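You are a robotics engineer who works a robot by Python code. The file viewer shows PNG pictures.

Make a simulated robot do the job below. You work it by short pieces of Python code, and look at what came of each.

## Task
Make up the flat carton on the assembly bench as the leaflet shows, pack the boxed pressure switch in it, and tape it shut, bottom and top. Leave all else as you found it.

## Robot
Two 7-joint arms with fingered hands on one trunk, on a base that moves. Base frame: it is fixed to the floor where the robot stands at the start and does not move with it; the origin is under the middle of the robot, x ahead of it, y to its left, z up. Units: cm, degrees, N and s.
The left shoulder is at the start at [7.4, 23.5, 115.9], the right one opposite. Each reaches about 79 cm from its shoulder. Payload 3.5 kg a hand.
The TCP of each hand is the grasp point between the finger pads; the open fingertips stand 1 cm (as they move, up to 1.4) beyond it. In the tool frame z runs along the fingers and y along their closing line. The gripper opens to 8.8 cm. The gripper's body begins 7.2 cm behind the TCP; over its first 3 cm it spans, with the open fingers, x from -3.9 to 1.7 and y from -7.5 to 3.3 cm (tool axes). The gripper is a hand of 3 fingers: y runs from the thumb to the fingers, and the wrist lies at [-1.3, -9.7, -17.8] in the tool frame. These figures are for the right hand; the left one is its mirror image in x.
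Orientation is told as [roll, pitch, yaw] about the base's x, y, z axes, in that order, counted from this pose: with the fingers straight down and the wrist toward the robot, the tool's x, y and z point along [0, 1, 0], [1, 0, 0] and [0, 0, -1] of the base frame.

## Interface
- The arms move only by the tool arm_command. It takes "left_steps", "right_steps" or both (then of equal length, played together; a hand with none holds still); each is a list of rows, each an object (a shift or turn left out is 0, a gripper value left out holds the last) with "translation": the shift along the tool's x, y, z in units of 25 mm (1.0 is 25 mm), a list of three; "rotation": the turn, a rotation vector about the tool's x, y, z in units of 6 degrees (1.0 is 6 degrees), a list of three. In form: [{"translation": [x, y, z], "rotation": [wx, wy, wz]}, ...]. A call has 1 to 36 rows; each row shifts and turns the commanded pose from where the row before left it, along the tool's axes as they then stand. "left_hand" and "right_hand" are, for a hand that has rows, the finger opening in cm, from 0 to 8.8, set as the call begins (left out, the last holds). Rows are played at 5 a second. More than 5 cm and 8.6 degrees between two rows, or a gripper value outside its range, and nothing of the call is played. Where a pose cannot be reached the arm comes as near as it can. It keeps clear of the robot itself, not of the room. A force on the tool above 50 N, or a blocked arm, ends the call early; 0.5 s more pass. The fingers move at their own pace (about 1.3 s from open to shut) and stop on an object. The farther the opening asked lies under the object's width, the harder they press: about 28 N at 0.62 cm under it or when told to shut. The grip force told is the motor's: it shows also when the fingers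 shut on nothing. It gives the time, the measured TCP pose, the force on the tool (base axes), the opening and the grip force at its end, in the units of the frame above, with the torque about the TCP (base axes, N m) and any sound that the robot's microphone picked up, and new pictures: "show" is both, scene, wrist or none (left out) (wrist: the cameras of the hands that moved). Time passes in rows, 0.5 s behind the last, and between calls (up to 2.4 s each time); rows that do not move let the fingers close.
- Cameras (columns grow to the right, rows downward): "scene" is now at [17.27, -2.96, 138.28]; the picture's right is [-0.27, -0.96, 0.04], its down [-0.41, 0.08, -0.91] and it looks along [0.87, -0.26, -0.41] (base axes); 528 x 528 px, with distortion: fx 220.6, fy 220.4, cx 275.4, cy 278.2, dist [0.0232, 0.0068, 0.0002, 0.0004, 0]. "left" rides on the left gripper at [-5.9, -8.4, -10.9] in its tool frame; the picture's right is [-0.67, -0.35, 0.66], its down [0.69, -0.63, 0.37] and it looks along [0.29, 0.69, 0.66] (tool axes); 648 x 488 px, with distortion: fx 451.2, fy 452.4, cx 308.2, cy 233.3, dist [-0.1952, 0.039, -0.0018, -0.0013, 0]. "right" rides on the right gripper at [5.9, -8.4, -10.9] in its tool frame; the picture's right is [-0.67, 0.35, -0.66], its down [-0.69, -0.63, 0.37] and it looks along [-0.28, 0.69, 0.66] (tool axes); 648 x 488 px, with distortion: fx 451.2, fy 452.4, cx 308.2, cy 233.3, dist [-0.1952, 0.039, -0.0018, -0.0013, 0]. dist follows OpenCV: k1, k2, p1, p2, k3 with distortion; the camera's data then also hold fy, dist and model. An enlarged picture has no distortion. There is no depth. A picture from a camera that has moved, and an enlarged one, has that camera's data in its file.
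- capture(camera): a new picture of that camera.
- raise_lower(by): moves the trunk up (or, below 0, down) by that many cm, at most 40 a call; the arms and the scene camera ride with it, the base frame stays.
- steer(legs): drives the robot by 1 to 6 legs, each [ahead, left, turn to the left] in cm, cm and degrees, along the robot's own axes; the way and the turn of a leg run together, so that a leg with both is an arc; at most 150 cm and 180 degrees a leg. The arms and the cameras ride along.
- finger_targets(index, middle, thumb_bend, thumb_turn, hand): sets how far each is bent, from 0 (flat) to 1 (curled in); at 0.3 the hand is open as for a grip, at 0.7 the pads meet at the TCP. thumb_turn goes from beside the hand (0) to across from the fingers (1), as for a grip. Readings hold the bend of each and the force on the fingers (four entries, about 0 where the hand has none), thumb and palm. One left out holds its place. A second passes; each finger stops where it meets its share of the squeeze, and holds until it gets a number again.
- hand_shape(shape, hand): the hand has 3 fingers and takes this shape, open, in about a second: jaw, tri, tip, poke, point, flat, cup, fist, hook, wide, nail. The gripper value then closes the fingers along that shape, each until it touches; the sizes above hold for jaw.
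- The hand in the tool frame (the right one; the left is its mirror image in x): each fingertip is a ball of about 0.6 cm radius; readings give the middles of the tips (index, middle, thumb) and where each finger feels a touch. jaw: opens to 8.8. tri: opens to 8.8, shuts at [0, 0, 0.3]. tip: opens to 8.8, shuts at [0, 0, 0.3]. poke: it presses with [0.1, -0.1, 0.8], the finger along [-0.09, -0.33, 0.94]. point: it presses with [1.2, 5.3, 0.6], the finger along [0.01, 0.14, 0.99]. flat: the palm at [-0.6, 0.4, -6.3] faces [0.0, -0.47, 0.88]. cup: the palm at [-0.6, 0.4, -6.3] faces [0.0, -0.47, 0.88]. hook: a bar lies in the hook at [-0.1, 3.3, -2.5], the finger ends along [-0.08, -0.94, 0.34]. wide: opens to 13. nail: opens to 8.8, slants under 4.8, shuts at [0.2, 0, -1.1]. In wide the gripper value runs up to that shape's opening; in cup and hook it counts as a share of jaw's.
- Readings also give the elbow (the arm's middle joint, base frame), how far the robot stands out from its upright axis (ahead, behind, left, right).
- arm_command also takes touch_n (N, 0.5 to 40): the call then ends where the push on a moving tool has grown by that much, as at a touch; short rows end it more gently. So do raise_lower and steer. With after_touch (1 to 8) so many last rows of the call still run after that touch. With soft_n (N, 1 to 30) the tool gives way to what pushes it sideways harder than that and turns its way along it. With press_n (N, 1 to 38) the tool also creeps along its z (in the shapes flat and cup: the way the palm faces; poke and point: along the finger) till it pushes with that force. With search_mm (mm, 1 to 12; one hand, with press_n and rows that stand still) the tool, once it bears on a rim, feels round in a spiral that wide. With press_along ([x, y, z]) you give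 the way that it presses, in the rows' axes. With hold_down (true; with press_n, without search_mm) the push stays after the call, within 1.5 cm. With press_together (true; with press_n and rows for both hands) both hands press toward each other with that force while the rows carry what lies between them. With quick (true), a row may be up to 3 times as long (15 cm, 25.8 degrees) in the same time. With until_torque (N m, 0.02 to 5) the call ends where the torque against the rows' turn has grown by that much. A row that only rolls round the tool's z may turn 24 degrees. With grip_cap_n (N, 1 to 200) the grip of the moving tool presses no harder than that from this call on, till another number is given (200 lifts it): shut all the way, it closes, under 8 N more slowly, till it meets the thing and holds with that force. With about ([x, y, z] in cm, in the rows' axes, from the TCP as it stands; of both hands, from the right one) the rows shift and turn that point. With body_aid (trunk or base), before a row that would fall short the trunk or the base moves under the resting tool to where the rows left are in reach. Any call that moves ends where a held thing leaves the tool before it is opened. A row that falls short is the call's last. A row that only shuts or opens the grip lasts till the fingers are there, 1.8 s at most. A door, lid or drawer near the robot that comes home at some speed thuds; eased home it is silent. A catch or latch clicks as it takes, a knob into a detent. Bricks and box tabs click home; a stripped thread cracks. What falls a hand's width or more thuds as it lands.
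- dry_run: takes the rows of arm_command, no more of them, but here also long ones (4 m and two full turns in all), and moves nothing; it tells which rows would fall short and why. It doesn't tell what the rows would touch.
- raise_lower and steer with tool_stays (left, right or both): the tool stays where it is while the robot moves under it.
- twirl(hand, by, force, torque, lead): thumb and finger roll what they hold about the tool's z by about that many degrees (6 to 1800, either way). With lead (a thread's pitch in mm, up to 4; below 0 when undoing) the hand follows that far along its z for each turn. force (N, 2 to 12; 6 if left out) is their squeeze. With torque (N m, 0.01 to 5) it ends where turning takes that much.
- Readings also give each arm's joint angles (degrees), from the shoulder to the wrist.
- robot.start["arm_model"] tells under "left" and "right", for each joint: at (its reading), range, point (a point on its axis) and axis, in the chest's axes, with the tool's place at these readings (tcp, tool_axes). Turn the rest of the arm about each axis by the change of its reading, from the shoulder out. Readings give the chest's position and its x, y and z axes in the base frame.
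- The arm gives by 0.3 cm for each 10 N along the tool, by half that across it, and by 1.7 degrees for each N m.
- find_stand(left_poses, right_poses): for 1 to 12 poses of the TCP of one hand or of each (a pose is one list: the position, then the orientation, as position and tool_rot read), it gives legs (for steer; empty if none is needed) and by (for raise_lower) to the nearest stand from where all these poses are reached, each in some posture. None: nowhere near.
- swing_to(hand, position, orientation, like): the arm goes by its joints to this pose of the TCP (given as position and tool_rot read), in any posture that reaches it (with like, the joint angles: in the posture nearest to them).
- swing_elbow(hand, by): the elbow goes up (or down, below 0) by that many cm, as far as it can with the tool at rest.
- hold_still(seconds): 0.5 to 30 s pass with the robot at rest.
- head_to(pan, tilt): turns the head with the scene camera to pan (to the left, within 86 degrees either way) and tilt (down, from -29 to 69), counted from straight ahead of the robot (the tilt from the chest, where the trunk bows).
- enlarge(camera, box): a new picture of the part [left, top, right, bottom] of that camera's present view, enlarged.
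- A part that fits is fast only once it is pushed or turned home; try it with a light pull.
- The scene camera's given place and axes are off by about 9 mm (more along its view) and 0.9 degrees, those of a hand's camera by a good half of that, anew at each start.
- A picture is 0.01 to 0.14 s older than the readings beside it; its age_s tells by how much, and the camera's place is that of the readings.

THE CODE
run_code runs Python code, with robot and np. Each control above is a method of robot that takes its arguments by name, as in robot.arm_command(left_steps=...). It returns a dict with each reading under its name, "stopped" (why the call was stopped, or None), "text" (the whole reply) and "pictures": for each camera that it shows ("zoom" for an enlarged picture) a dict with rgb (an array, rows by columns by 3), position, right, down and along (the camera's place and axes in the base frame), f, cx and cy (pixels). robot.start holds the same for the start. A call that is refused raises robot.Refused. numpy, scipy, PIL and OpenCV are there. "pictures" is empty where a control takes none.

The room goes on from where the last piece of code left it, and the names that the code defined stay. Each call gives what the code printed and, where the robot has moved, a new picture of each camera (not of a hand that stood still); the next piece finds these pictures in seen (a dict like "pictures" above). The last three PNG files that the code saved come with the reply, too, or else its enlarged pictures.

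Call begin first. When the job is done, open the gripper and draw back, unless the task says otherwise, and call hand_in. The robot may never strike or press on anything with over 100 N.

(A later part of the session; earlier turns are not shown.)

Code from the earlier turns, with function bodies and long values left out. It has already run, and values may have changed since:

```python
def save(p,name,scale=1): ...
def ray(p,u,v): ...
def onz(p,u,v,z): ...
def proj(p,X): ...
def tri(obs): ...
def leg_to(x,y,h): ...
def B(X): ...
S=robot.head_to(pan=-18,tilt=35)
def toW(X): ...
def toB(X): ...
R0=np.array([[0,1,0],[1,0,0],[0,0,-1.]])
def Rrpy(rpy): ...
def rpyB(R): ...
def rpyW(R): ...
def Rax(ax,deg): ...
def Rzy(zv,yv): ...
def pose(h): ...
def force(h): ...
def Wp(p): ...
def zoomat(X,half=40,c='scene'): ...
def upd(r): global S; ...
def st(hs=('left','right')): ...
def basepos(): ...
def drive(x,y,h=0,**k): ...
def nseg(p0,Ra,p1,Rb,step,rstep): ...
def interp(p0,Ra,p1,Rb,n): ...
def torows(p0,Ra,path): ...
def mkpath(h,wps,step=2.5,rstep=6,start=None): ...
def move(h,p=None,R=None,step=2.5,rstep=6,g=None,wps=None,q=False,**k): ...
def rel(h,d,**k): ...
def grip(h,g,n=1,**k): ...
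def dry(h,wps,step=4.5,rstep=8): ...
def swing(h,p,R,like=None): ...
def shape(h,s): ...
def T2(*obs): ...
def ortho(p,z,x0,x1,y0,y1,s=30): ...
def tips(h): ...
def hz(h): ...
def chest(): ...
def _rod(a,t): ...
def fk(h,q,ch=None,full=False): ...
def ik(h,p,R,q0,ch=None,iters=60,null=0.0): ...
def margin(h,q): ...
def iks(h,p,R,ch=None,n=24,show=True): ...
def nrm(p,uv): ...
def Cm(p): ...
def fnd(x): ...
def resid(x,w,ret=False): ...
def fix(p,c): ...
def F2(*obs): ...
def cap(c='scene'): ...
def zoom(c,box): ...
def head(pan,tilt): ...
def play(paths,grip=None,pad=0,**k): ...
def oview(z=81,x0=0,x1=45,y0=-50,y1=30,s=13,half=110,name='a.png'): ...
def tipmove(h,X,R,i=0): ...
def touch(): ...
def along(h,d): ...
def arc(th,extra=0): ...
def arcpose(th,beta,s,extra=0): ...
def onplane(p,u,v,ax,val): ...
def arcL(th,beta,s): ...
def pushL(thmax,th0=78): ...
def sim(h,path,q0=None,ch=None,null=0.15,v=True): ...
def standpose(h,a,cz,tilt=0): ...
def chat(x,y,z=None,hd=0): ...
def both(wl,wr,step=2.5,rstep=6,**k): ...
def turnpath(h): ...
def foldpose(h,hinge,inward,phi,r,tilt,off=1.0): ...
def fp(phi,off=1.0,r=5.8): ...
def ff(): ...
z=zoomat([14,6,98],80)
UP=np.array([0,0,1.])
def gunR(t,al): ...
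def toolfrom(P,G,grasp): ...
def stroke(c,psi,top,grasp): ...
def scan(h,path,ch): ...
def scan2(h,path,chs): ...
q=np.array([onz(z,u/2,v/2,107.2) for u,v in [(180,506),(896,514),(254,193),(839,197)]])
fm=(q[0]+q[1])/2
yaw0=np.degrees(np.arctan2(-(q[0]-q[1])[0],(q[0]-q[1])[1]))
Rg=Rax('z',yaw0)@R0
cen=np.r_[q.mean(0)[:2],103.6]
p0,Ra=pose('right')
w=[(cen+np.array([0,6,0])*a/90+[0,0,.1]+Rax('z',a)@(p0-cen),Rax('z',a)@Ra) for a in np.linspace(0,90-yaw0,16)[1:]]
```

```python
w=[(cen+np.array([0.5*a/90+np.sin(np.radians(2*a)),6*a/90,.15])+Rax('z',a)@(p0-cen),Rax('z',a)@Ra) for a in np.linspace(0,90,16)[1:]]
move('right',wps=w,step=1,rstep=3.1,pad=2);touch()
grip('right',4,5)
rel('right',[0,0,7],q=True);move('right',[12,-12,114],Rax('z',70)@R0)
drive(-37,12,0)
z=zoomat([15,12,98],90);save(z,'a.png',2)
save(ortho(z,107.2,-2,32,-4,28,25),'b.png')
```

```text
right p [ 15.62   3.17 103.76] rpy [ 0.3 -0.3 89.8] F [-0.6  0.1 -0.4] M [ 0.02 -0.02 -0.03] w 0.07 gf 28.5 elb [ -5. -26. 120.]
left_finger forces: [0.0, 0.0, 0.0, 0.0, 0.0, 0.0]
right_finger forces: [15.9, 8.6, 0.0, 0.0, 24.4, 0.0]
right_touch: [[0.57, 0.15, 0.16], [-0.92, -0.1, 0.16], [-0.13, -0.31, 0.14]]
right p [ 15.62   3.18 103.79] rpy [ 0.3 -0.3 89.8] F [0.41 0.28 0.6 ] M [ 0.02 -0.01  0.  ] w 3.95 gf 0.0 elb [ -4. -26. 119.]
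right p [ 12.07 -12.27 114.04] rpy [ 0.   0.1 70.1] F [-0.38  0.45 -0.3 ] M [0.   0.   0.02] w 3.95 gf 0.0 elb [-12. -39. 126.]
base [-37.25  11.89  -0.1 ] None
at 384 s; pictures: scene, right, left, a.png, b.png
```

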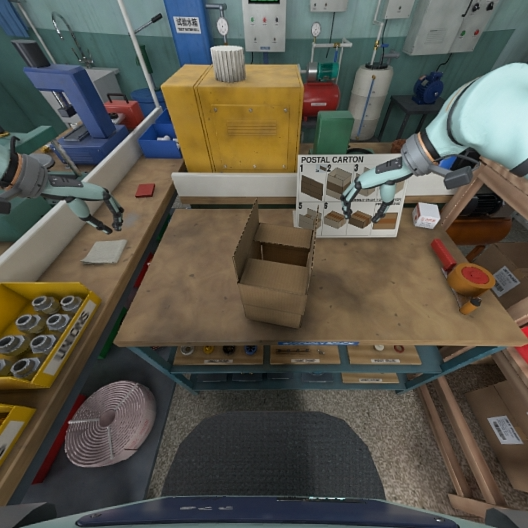

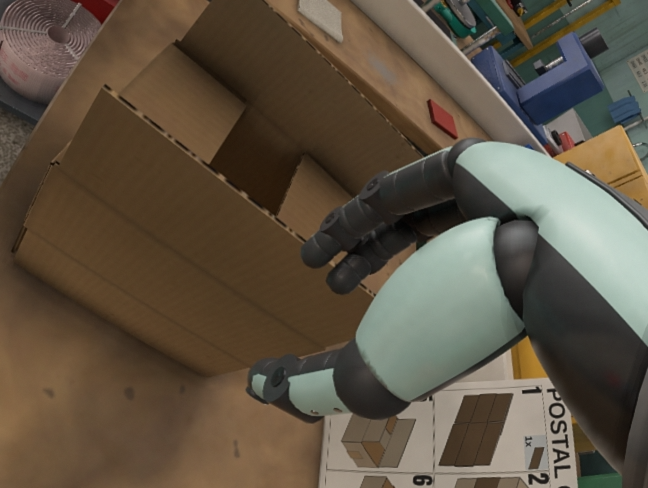

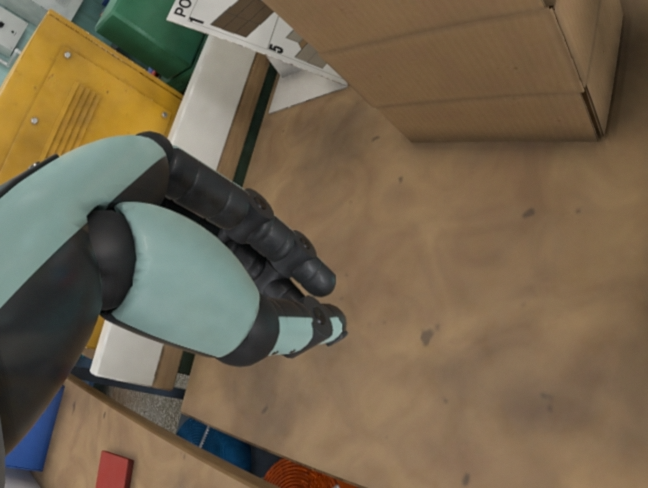

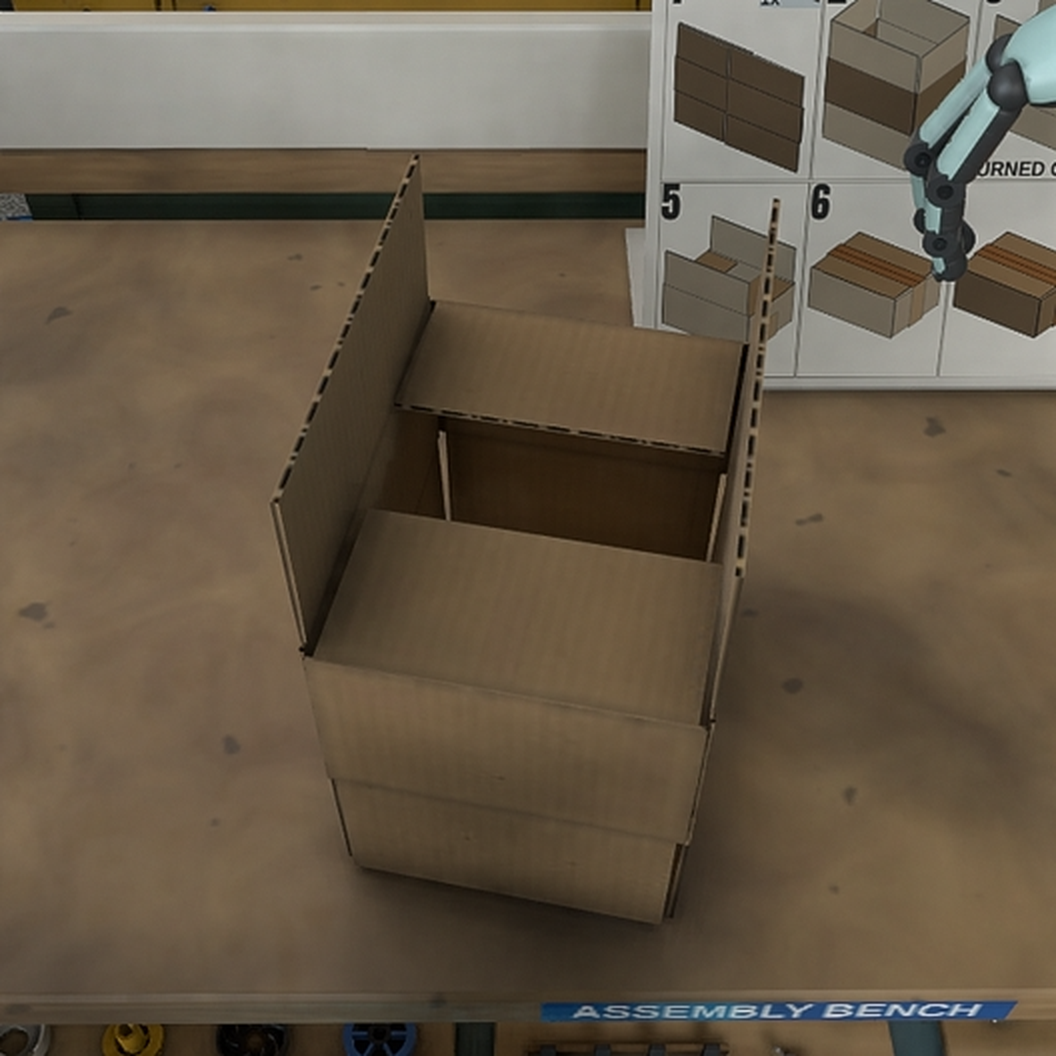

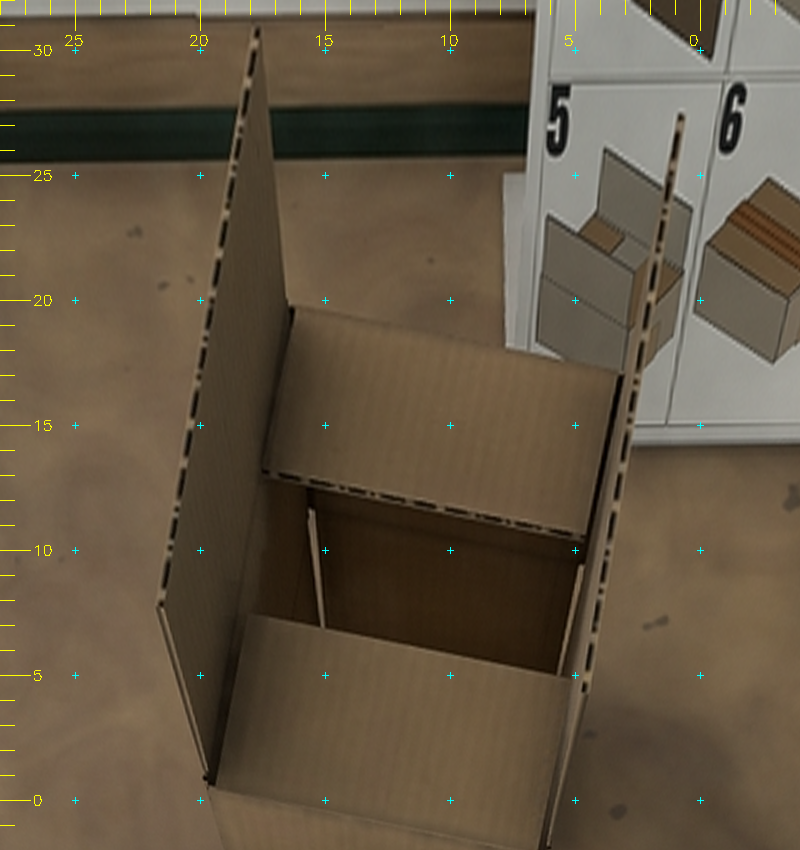

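```python
q=np.array([onz(z,u/2,v/2,107.2) for u,v in [(276,502),(416,155),(739,576),(777,199)]]);print(q)
def setbox(c,yaw):
    global BC,BEX,BEY,BYAW
    BC=np.array([c[0],c[1],0.]);BYAW=yaw;BEX=Rax('z',yaw)@[1,0,0];BEY=Rax('z',yaw)@[0,1,0];print('box',BC,yaw)
def bx(a,b,zz): return BC+a*BEX+b*BEY+UP*zz
def inb(X): X=np.array(X)-BC;return np.array([X@BEX,X@BEY,X@UP]).T
d=q[1]-q[0]+q[3]-q[2];setbox(q.mean(0),np.degrees(np.arctan2(d[1],d[0])));print(inb(q))
def fl(phi,off=1.0,r=5.0,top=98.7):
    tilt=32-14*min(max(phi,0),90)/90
    return foldpose('left',bx(0,8.6,top),-BEY,phi,r,tilt,off),foldpose('right',bx(0,-8.6,top),BEY,phi,r,tilt,off)
a,b=fl(0,6);a2,b2=fl(0,2)
both([(a[0]+[0,2,8],a[1]),a,a2],[(b[0]+[0,-2,8],b[1]),b,b2],grip={'left':0.3,'right':0.3})
for rng in [range(0,46,5),range(50,81,5)]:
    L=[fl(p) for p in rng]
    both([l[0] for l in L],[l[1] for l in L],step=.6,pad=3);ff()
z=zoomat([15,12,98],80);save(z,'a.png',2)
```

```text
[[  7.73  21.53 107.2 ]
 [ 30.81  17.72 107.2 ]
 [  4.29   4.61 107.2 ]
 [ 27.36   0.7  107.2 ]]
box [17.55 11.14  0.  ] -9.497101433130794
[[-11.4    8.63 107.2 ]
 [ 11.99   8.67 107.2 ]
 [-12.    -8.63 107.2 ]
 [ 11.41  -8.67 107.2 ]]
left p [ 19.32  21.64 103.85] rpy [ -0.1 -31.6 -99.2] F [0.86 0.34 0.  ] M [-0.01  0.    0.01] w 0.25 gf 0.0 elb [ -6.  42. 112.]
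right p [ 15.72   0.09 103.66] rpy [ -0.1 -32.5  80.4] F [ 0.31 -0.95  0.8 ] M [0.03 0.02 0.  ] w 0.32 gf 0.2 elb [-12. -30. 111.]
left p [ 18.34  17.66 103.11] rpy [  0.2 -25.3 -99.6] F [1.37 7.67 2.1 ] M [0.02 0.   0.06] w 0.1 gf 0.1 elb [ -6.  40. 112.]
right p [ 16.5    4.83 103.24] rpy [ -0.4 -24.6  80.6] F [-0.98 -6.85  1.5 ] M [ 0.    0.03 -0.02] w 0.35 gf 0.1 elb [ -9. -27. 113.]
ff [2.2, 5.0, 0.1, 0.0, 0.1, 0.1] [1.6, 4.9, 0.0, 0.0, 0.0, 0.1]
left p [ 18.25  15.   100.87] rpy [ -0.  -19.6 -99.5] F [0.54 3.09 6.3 ] M [ 0.09 -0.02  0.  ] w 0.48 gf 0.1 elb [ -5.  38. 112.]
right p [ 16.61   6.9  101.07] rpy [  0.2 -19.7  80.7] F [-0.65 -4.96  7.8 ] M [-0.07  0.04  0.03] w 0.43 gf 0.0 elb [ -8. -25. 113.]
ff [0.0, 0.0, 0.0, 0.0, 6.4, 0.1] [0.0, 0.0, 0.0, 0.1, 7.9, 0.0]
at 394 s; pictures: scene, right, left, a.png
```

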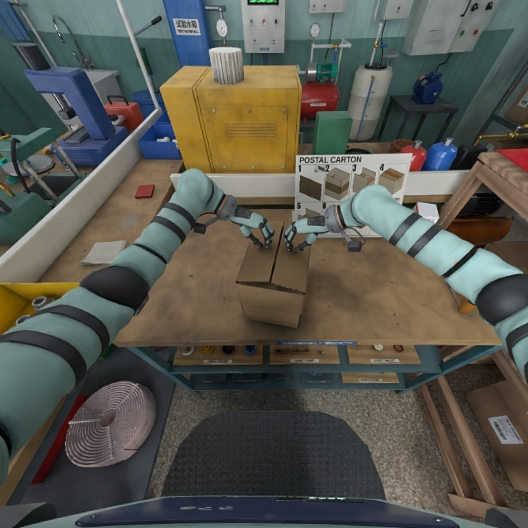

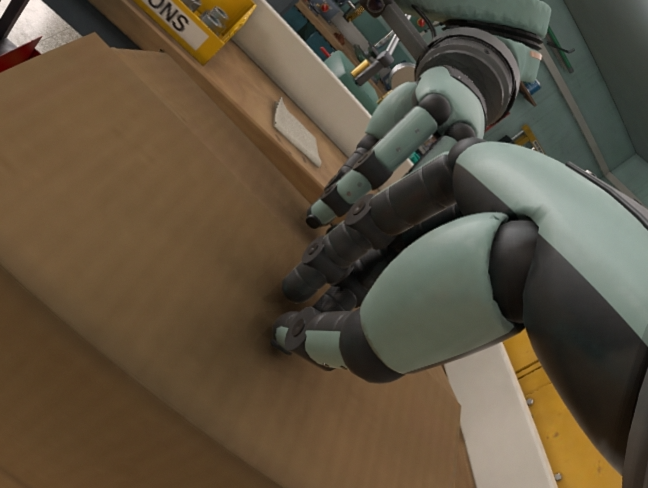

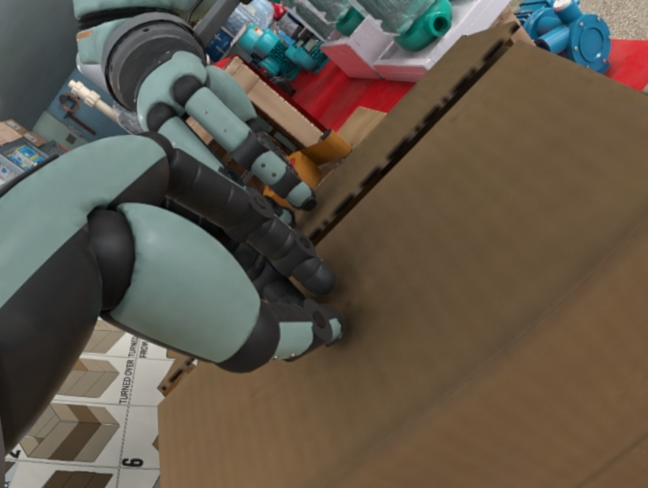

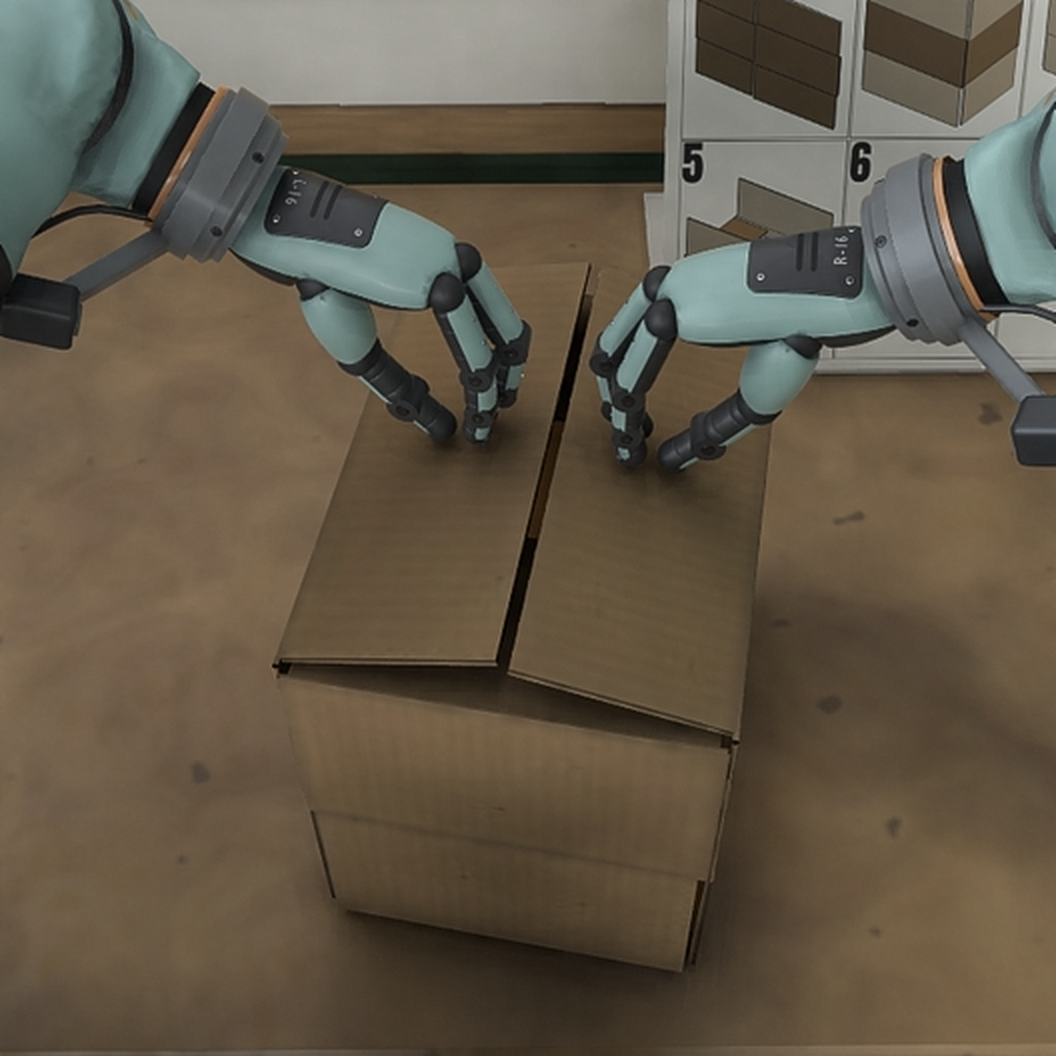

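```python
for ph in [85,88,91,94,97,100,104,108,112]:
    a,b=fl(ph);play({'left':[a],'right':[b]},pad=3)
    print(ph,tips('left')[2].round(2),tips('right')[2].round(2),force('left'),force('right'),S['left_finger forces'],S['right_finger forces'])
    if max(sum(S['left_finger forces']),sum(S['right_finger forces']))>13: break
z=zoomat([15,12,98],80);save(z,'a.png',2)
```

```text
85 [ 18.38  15.67 100.1 ] [16.62  6.74 99.9 ] [2.8  1.36 6.1 ] [-1.53 -1.69  5.7 ] [0.0, 0.1, 0.0, 0.0, 6.8, 0.1] [0.0, 0.0, 0.1, 0.0, 6.3, 0.0]
88 [18.38 15.47 99.64] [16.69  6.72 99.77] [3.77 0.5  7.8 ] [-3.41  0.86  6.2 ] [0.0, 0.1, 0.1, 0.1, 7.6, 0.0] [0.0, 0.0, 0.0, 0.0, 6.5, 0.1]
91 [18.3  15.56 99.78] [16.96  6.64 99.64] [ 4.6   1.38 12.7 ] [-1.55  0.43 10.5 ] [0.1, 0.0, 0.1, 0.0, 12.2, 0.1] [0.0, 0.1, 0.0, 0.0, 10.5, 0.1]
94 [18.36 15.48 99.57] [16.72  6.73 99.78] [ 4.23  2.14 23.5 ] [-1.39 -3.12 19.4 ] [0.1, 0.0, 0.0, 0.0, 23.2, 0.0] [0.0, 0.2, 0.1, 0.1, 19.3, 0.0]
at 399 s; pictures: scene, right, left, a.png
```

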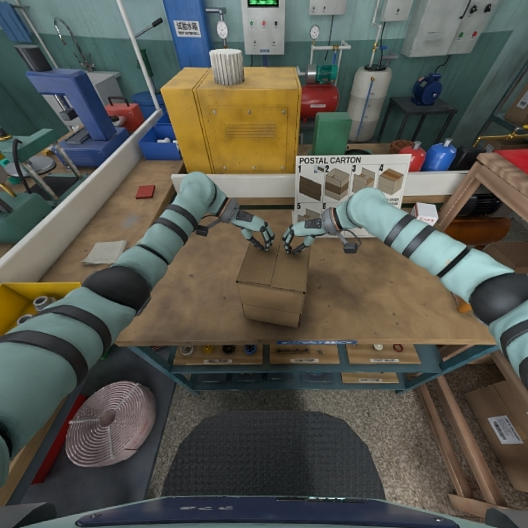

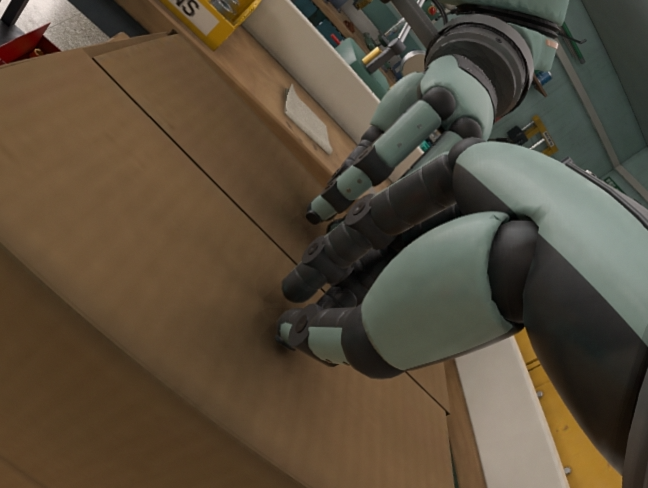

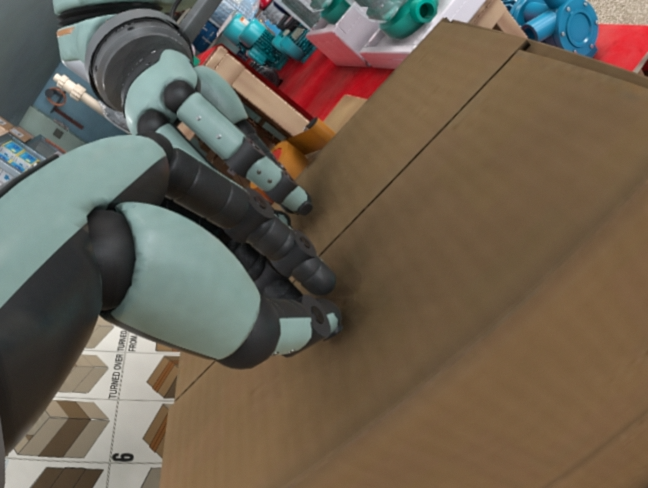

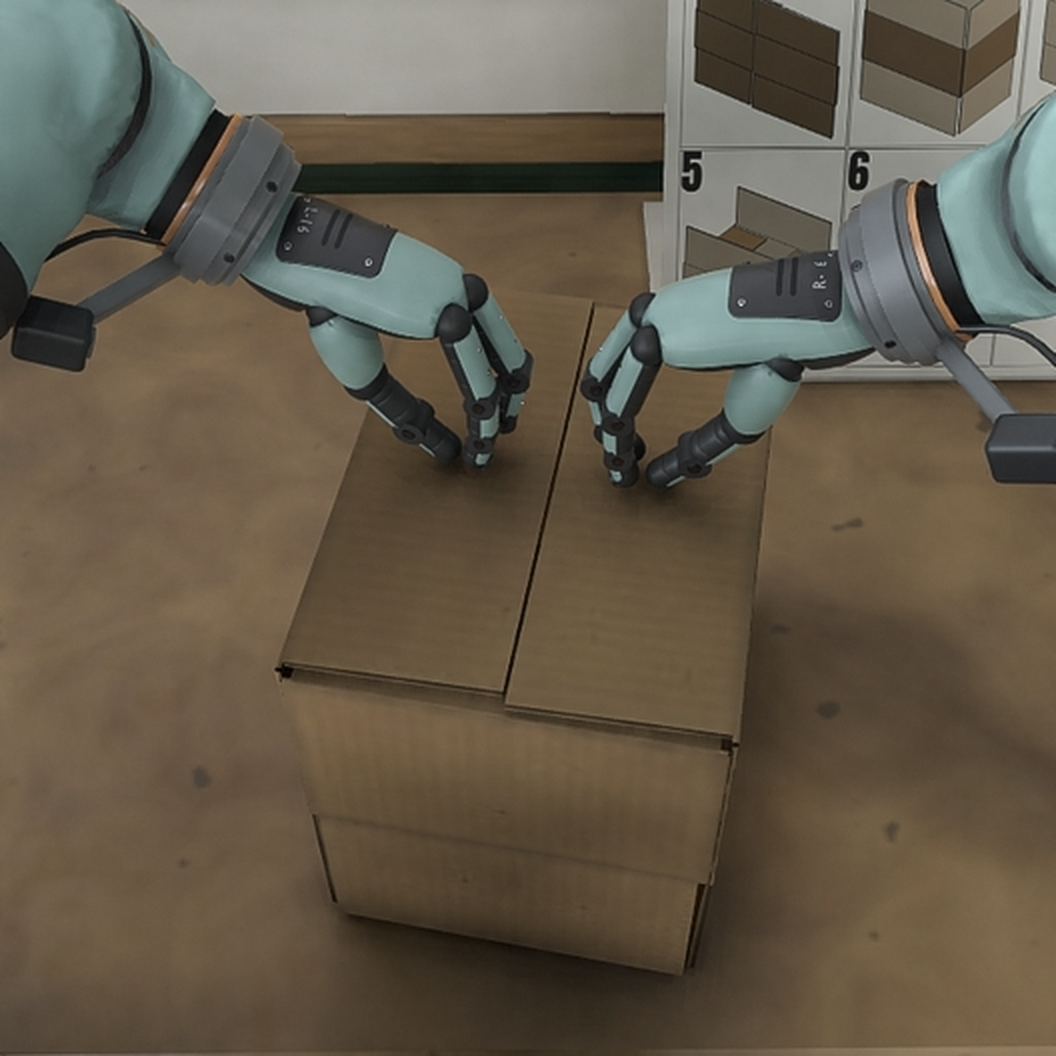

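```python
both([(pose('left')[0]+[0,0,.45],None)],[(pose('right')[0]+[0,0,.4],None)],pad=3);ff()
upd(robot.hold_still(seconds=20));ff()
L=[fl(p) for p in range(85,34,-10)]
both([l[0] for l in L]+[([14,32,110],None)],[l[1] for l in L]+[([10,-10,110],None)],step=1,pad=1);ff()
z=zoomat([15,12,98],80);save(z,'a.png',2)
```

```text
left p [ 18.22  15.09 100.04] rpy [  0.2 -17.7 -99.8] F [ 4.83 -1.03 17.9 ] M [ 0.11 -0.02  0.  ] w 0.58 gf 0.1 elb [ -5.  38. 112.]
right p [ 16.94   7.28 100.17] rpy [ -0.1 -17.9  80.6] F [-0.24  1.14 12.7 ] M [-0.04  0.06  0.  ] w 0.22 gf 0.2 elb [ -7. -24. 113.]
ff [0.0, 0.1, 0.1, 0.0, 17.4, 0.0] [0.1, 0.1, 0.0, 0.1, 12.6, 0.1]
ff [0.0, 0.0, 0.0, 0.0, 16.1, 0.1] [0.1, 0.0, 0.1, 0.0, 11.3, 0.0]
left p [ 14.06  32.36 109.  ] rpy [ -0.5 -26.4 -99.1] F [ 0.16 -0.16  0.1 ] M [-0.    0.02  0.  ] w 0.33 gf 0.1 elb [-10.  51. 112.]
right p [ 10.41  -9.91 109.34] rpy [  0.4 -26.6  80.4] F [ 0.41 -0.04 -0.3 ] M [-0.04 -0.02 -0.02] w 0.24 gf 0.1 elb [-18. -37. 117.]
ff [0.0, 0.0, 0.1, 0.1, 0.0, 0.0] [0.1, 0.0, 0.0, 0.0, 0.0, 0.0]
at 426 s; pictures: scene, right, left, a.png
```

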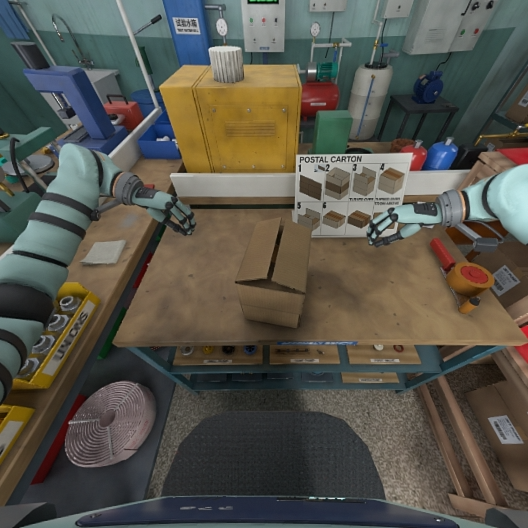

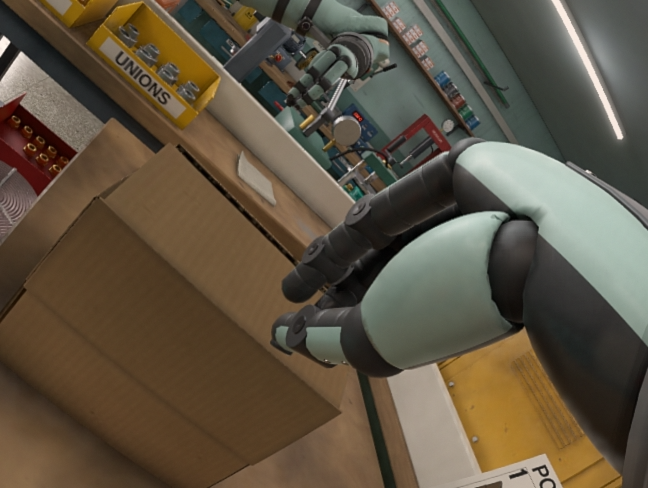

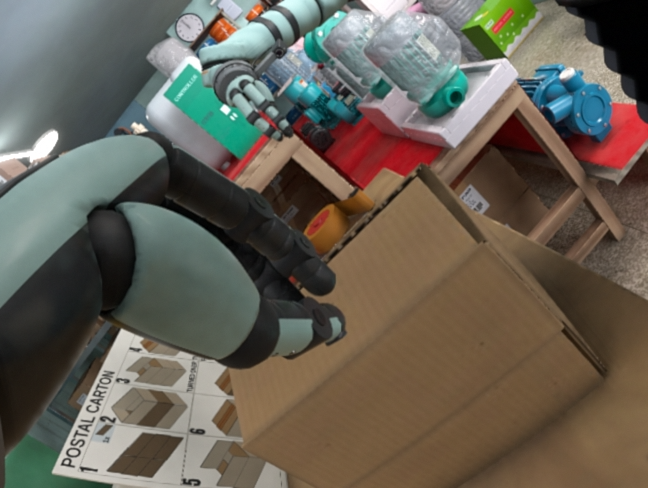

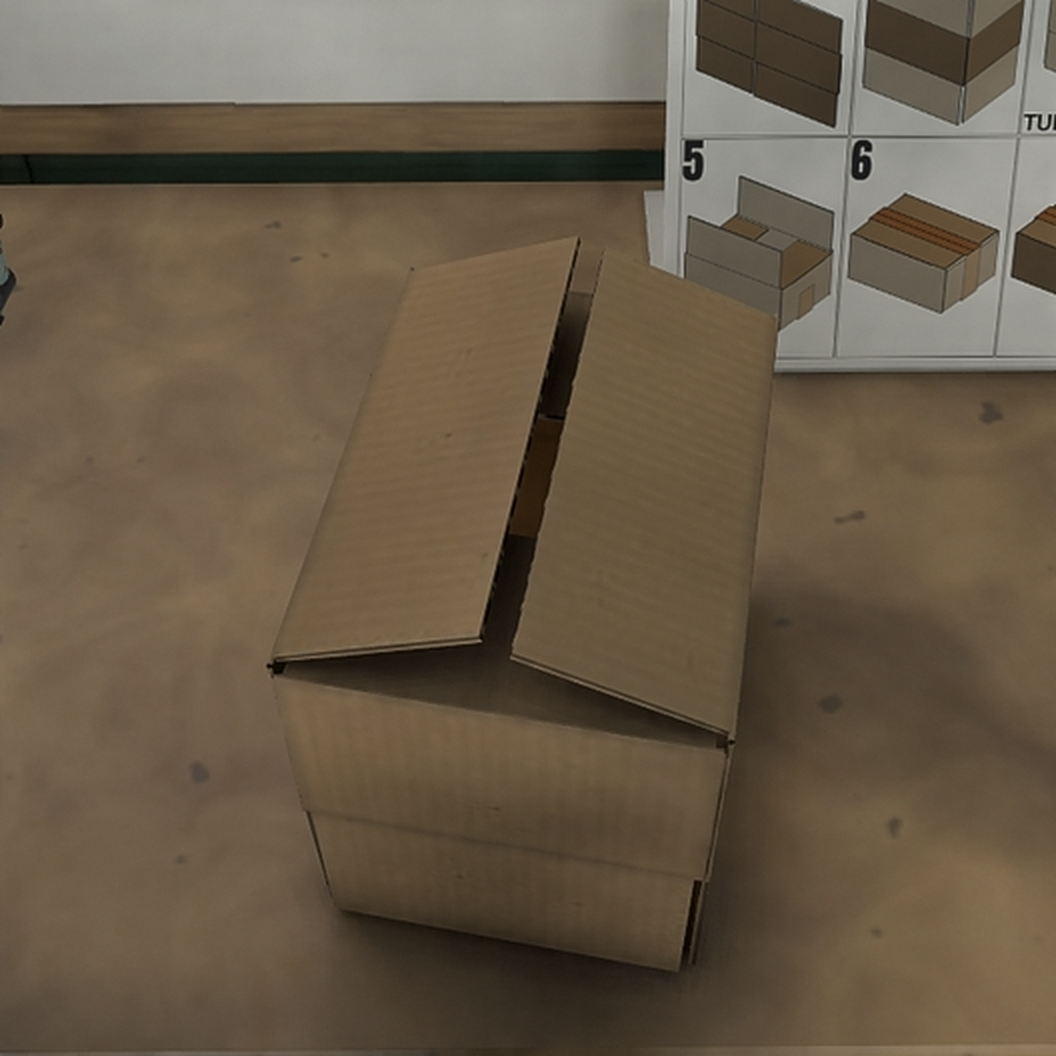

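```python
pl=cap('left');pr=cap('right')
print(tri([(z,481/2,639/2),(pl,424,165),(pr,176,146)]),tri([(z,512/2,656/2),(pr,100,198)]))
q=np.array([onz(z,u/2,v/2,102.0) for u,v in [(481,639),(579,237),(512,656),(604,251)]]);print(inb(q))
shape('left','point');shape('right','point')
RLs=Rax('z',-80)@R0;RRs=Rax('z',70)@R0
both([(tipmove('left',bx(15,1.8,108),RLs),RLs),(tipmove('left',bx(14,1.8,101.1),RLs),RLs)],[(tipmove('right',bx(-15,-1.8,108),RRs),RRs),(tipmove('right',bx(-14,-1.8,101.1),RRs),RRs)])
print(inb(tips('left')),inb(tips('right')))
```

```text
(array([  5.78,  13.67, 101.9 ]), [0.24, 0.45, 0.36]) (array([ 6.22, 11.9 , 96.57]), [2.68, 2.68])
[[-11.82   0.66 102.  ]
 [ 11.49   0.85 102.  ]
 [-12.38  -0.55 102.  ]
 [ 10.68  -0.4  102.  ]]
!!! ['left hand out of reach, approached as far as the arm can: row 8 (row 8: the arm is stretched; short by 2.4 cm and 3.0 degrees)']
Traceback (most recent call last):
  File "code60", line 7, in <module>
    both([(tipmove('left',bx(15,1.8,108),RLs),RLs),(tipmove('left',bx(14,1.8,101.1),RLs),RLs)],[(tipmove('right',bx(-15,-1.8,108),RRs),RRs),(tipmove('right',bx(-14,-1.8,101.1),RRs),RRs)])
    ~~~~^^^^^^^^^^^^^^^^^^^^^^^^^^^^^^^^^^^^^^^^^^^^^^^^^^^^^^^^^^^^^^^^^^^^^^^^^^^^^^^^^^^^^^^^^^^^^^^^^^^^^^^^^^^^^^^^^^^^^^^^^^^^^^^^^^^^^^^^^^^^^^^^^^^^^^^^^^^^^^^^^^^^^^^^^^^^^^^^^^^
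  File "code44", line 9, in both
    play({'left':PL,'right':PR},**k);st()
    ~~~~^^^^^^^^^^^^^^^^^^^^^^^^^^^^
  File "code23", line 13, in play
    print('!!!',[l for l in S['text'].split('\n') if 'out of reach' in l]); raise RuntimeError('out of reach')
                                                                            ^^^^^^^^^^^^^^^^^^^^^^^^^^^^^^^^^^
RuntimeError: out of reach
at 431 s; pictures: scene, right, left
```

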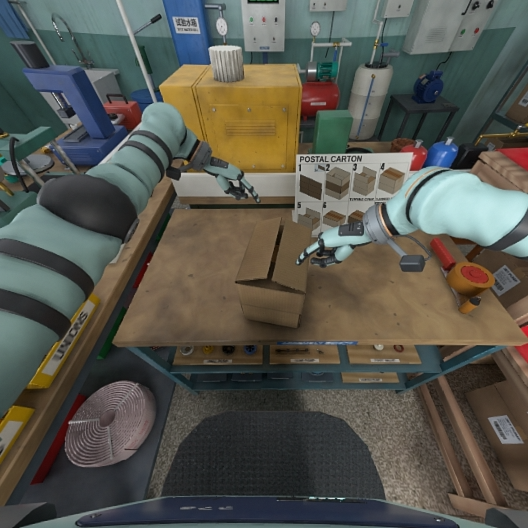

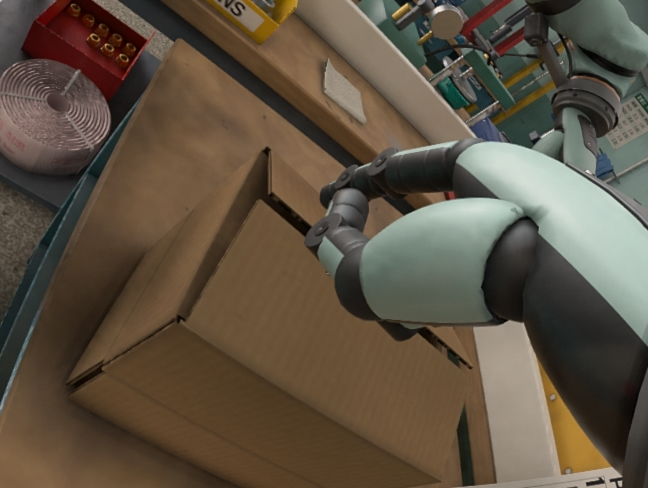

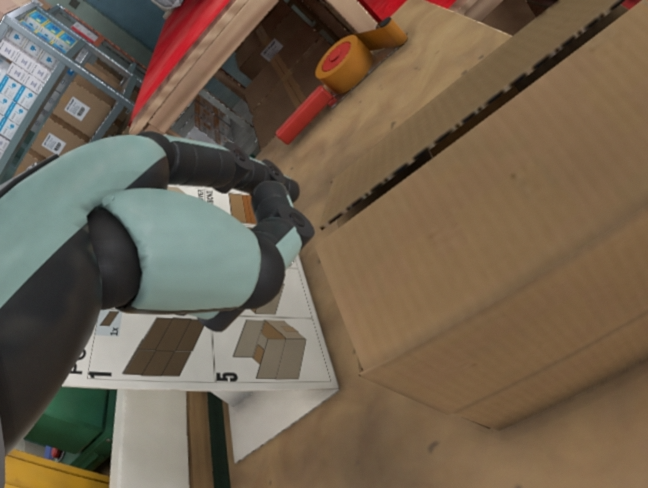

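```python
rel('left',[-5,0,1],q=True)
drive(-31,12,0)
both([(tipmove('left',bx(15,1.8,108),RLs),RLs),(tipmove('left',bx(14,1.8,101.1),RLs),RLs)],[(tipmove('right',bx(-15,-1.8,108),RRs),RRs),(tipmove('right',bx(-14,-1.8,101.1),RRs),RRs)])
print(inb(tips('left')),inb(tips('right')))
for g in [12.9,12.6,12.4,12.25,12.1]:
    play({'left':[(tipmove('left',bx(g-.4,1.8,101.1),RLs),RLs)],'right':[(tipmove('right',bx(-g-.4,-1.8,101.1),RRs),RRs)]},pad=3)
    print(g,inb(tips('left')[0]),inb(tips('right')[0]),S['left_finger forces'][0],S['right_finger forces'][0])
    if min(S['left_finger forces'][0],S['right_finger forces'][0])>1.5: break
z=zoomat([17,12,98],90);save(z,'a.png',2)
```

```text
base [-30.6   11.69   0.1 ] None
left p [ 31.67  16.03 101.16] rpy [  0.2  -0.1 -80. ] F [-0.09  0.03  0.3 ] M [-0.02  0.01  0.02] w 0.0 gf 0.1 elb [  3.  34. 118.]
right p [  2.4    6.28 101.08] rpy [-0.1 -0.2 70.2] F [0.13 0.06 0.3 ] M [-0.01 -0.04  0.  ] w 0.0 gf 0.1 elb [ -4. -32. 119.]
[[ 13.71   1.81 101.15]
 [ 13.65   8.01 106.05]
 [ 12.5    4.26 103.44]] [[-14.29  -1.87 101.09]
 [-13.44  -8.05 105.86]
 [-15.07  -4.48 103.28]]
12.9 [ 12.37   1.86 101.16] [-13.22  -1.97 101.07] 0.0 0.1
12.6 [ 12.19   1.78 101.2 ] [-13.05  -1.65 101.13] 0.2 0.0
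12.4 [ 12.13   1.76 101.06] [-12.89  -1.67 101.13] 0.2 0.0
12.25 [ 11.84   1.86 101.01] [-12.55  -1.95 101.13] 0.5 0.5
12.1 [ 11.59   1.87 101.02] [-12.7   -1.7  101.03] 0.3 0.3
at 441 s; pictures: scene, right, left, a.png
```

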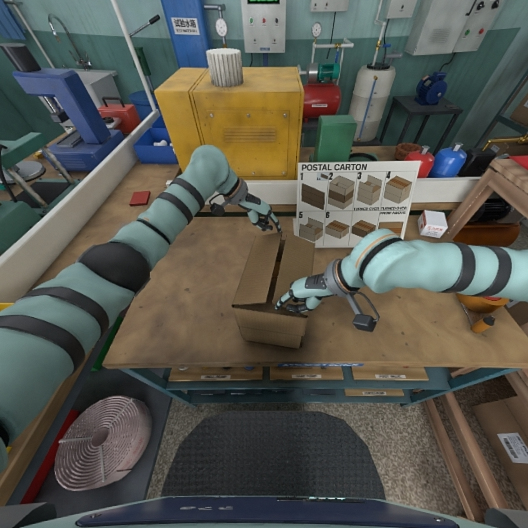

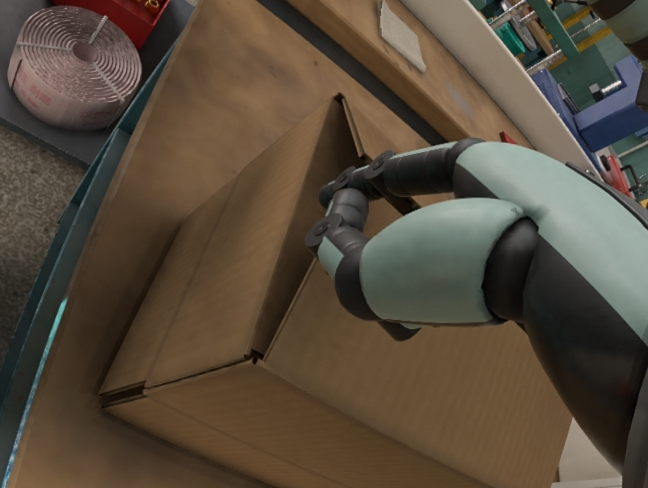

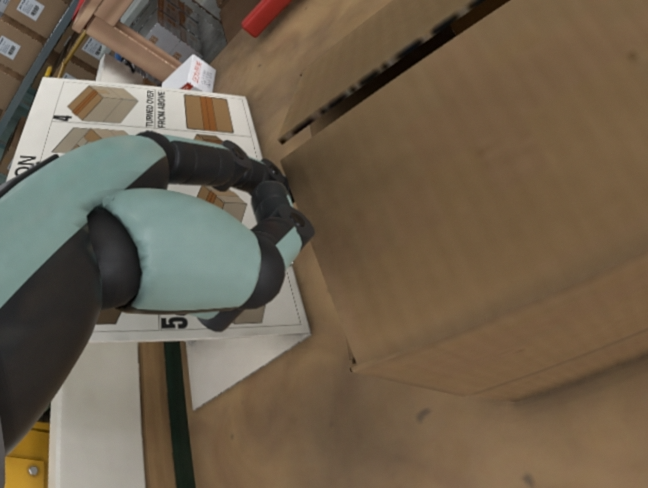

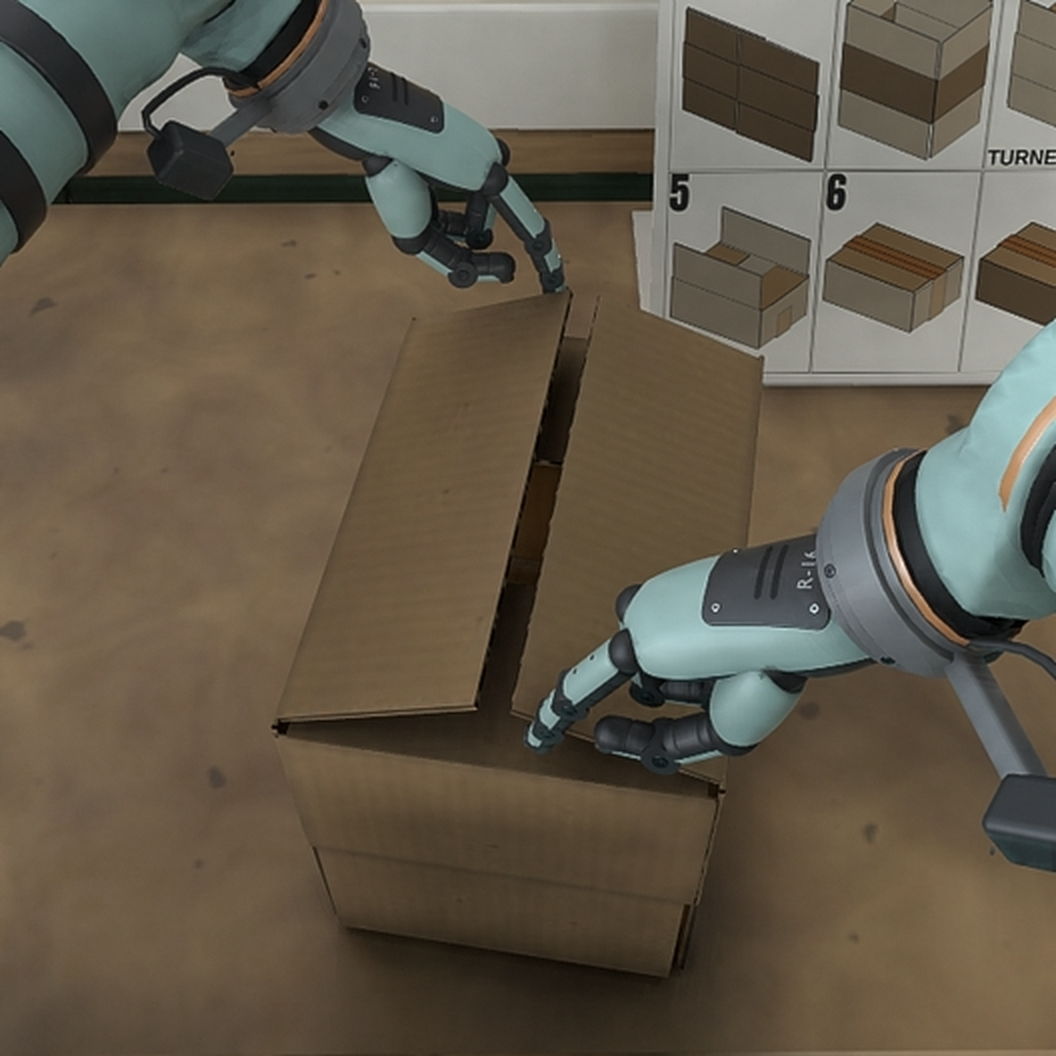

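```python
both([(pose('left')[0]+BEX*1.5,None),(pose('left')[0]+BEX*1.5+[0,0,6],None),([15,35,110],Rax('z',-60)@R0)],[(pose('right')[0]-BEX*1.5,None),(pose('right')[0]-BEX*1.5+[0,0,6],None),([5,-16,110],Rax('z',30)@R0)])
shape('left','jaw');shape('right','jaw')
z=zoomat([17,12,98],75);save(z,'a.png',2)
save(np.hstack([ortho(z,102,0,34,-2,26,22),ortho(z,98.8,0,34,-2,26,22)]),'b.png')
```

```text
left p [ 14.9   34.87 109.91] rpy [ -0.2  -0.3 -60.2] F [ 0.15 -0.48 -0.2 ] M [-0.02  0.01  0.  ] w 8.04 gf 0.0 elb [-10.  60. 115.]
right p [  4.99 -16.13 110.17] rpy [ 0.   0.2 29.9] F [ 0.32 -0.   -0.3 ] M [-0.02 -0.02  0.01] w 8.04 gf 0.2 elb [-24. -40. 134.]
at 447 s; pictures: scene, right, left, a.png, b.png
```

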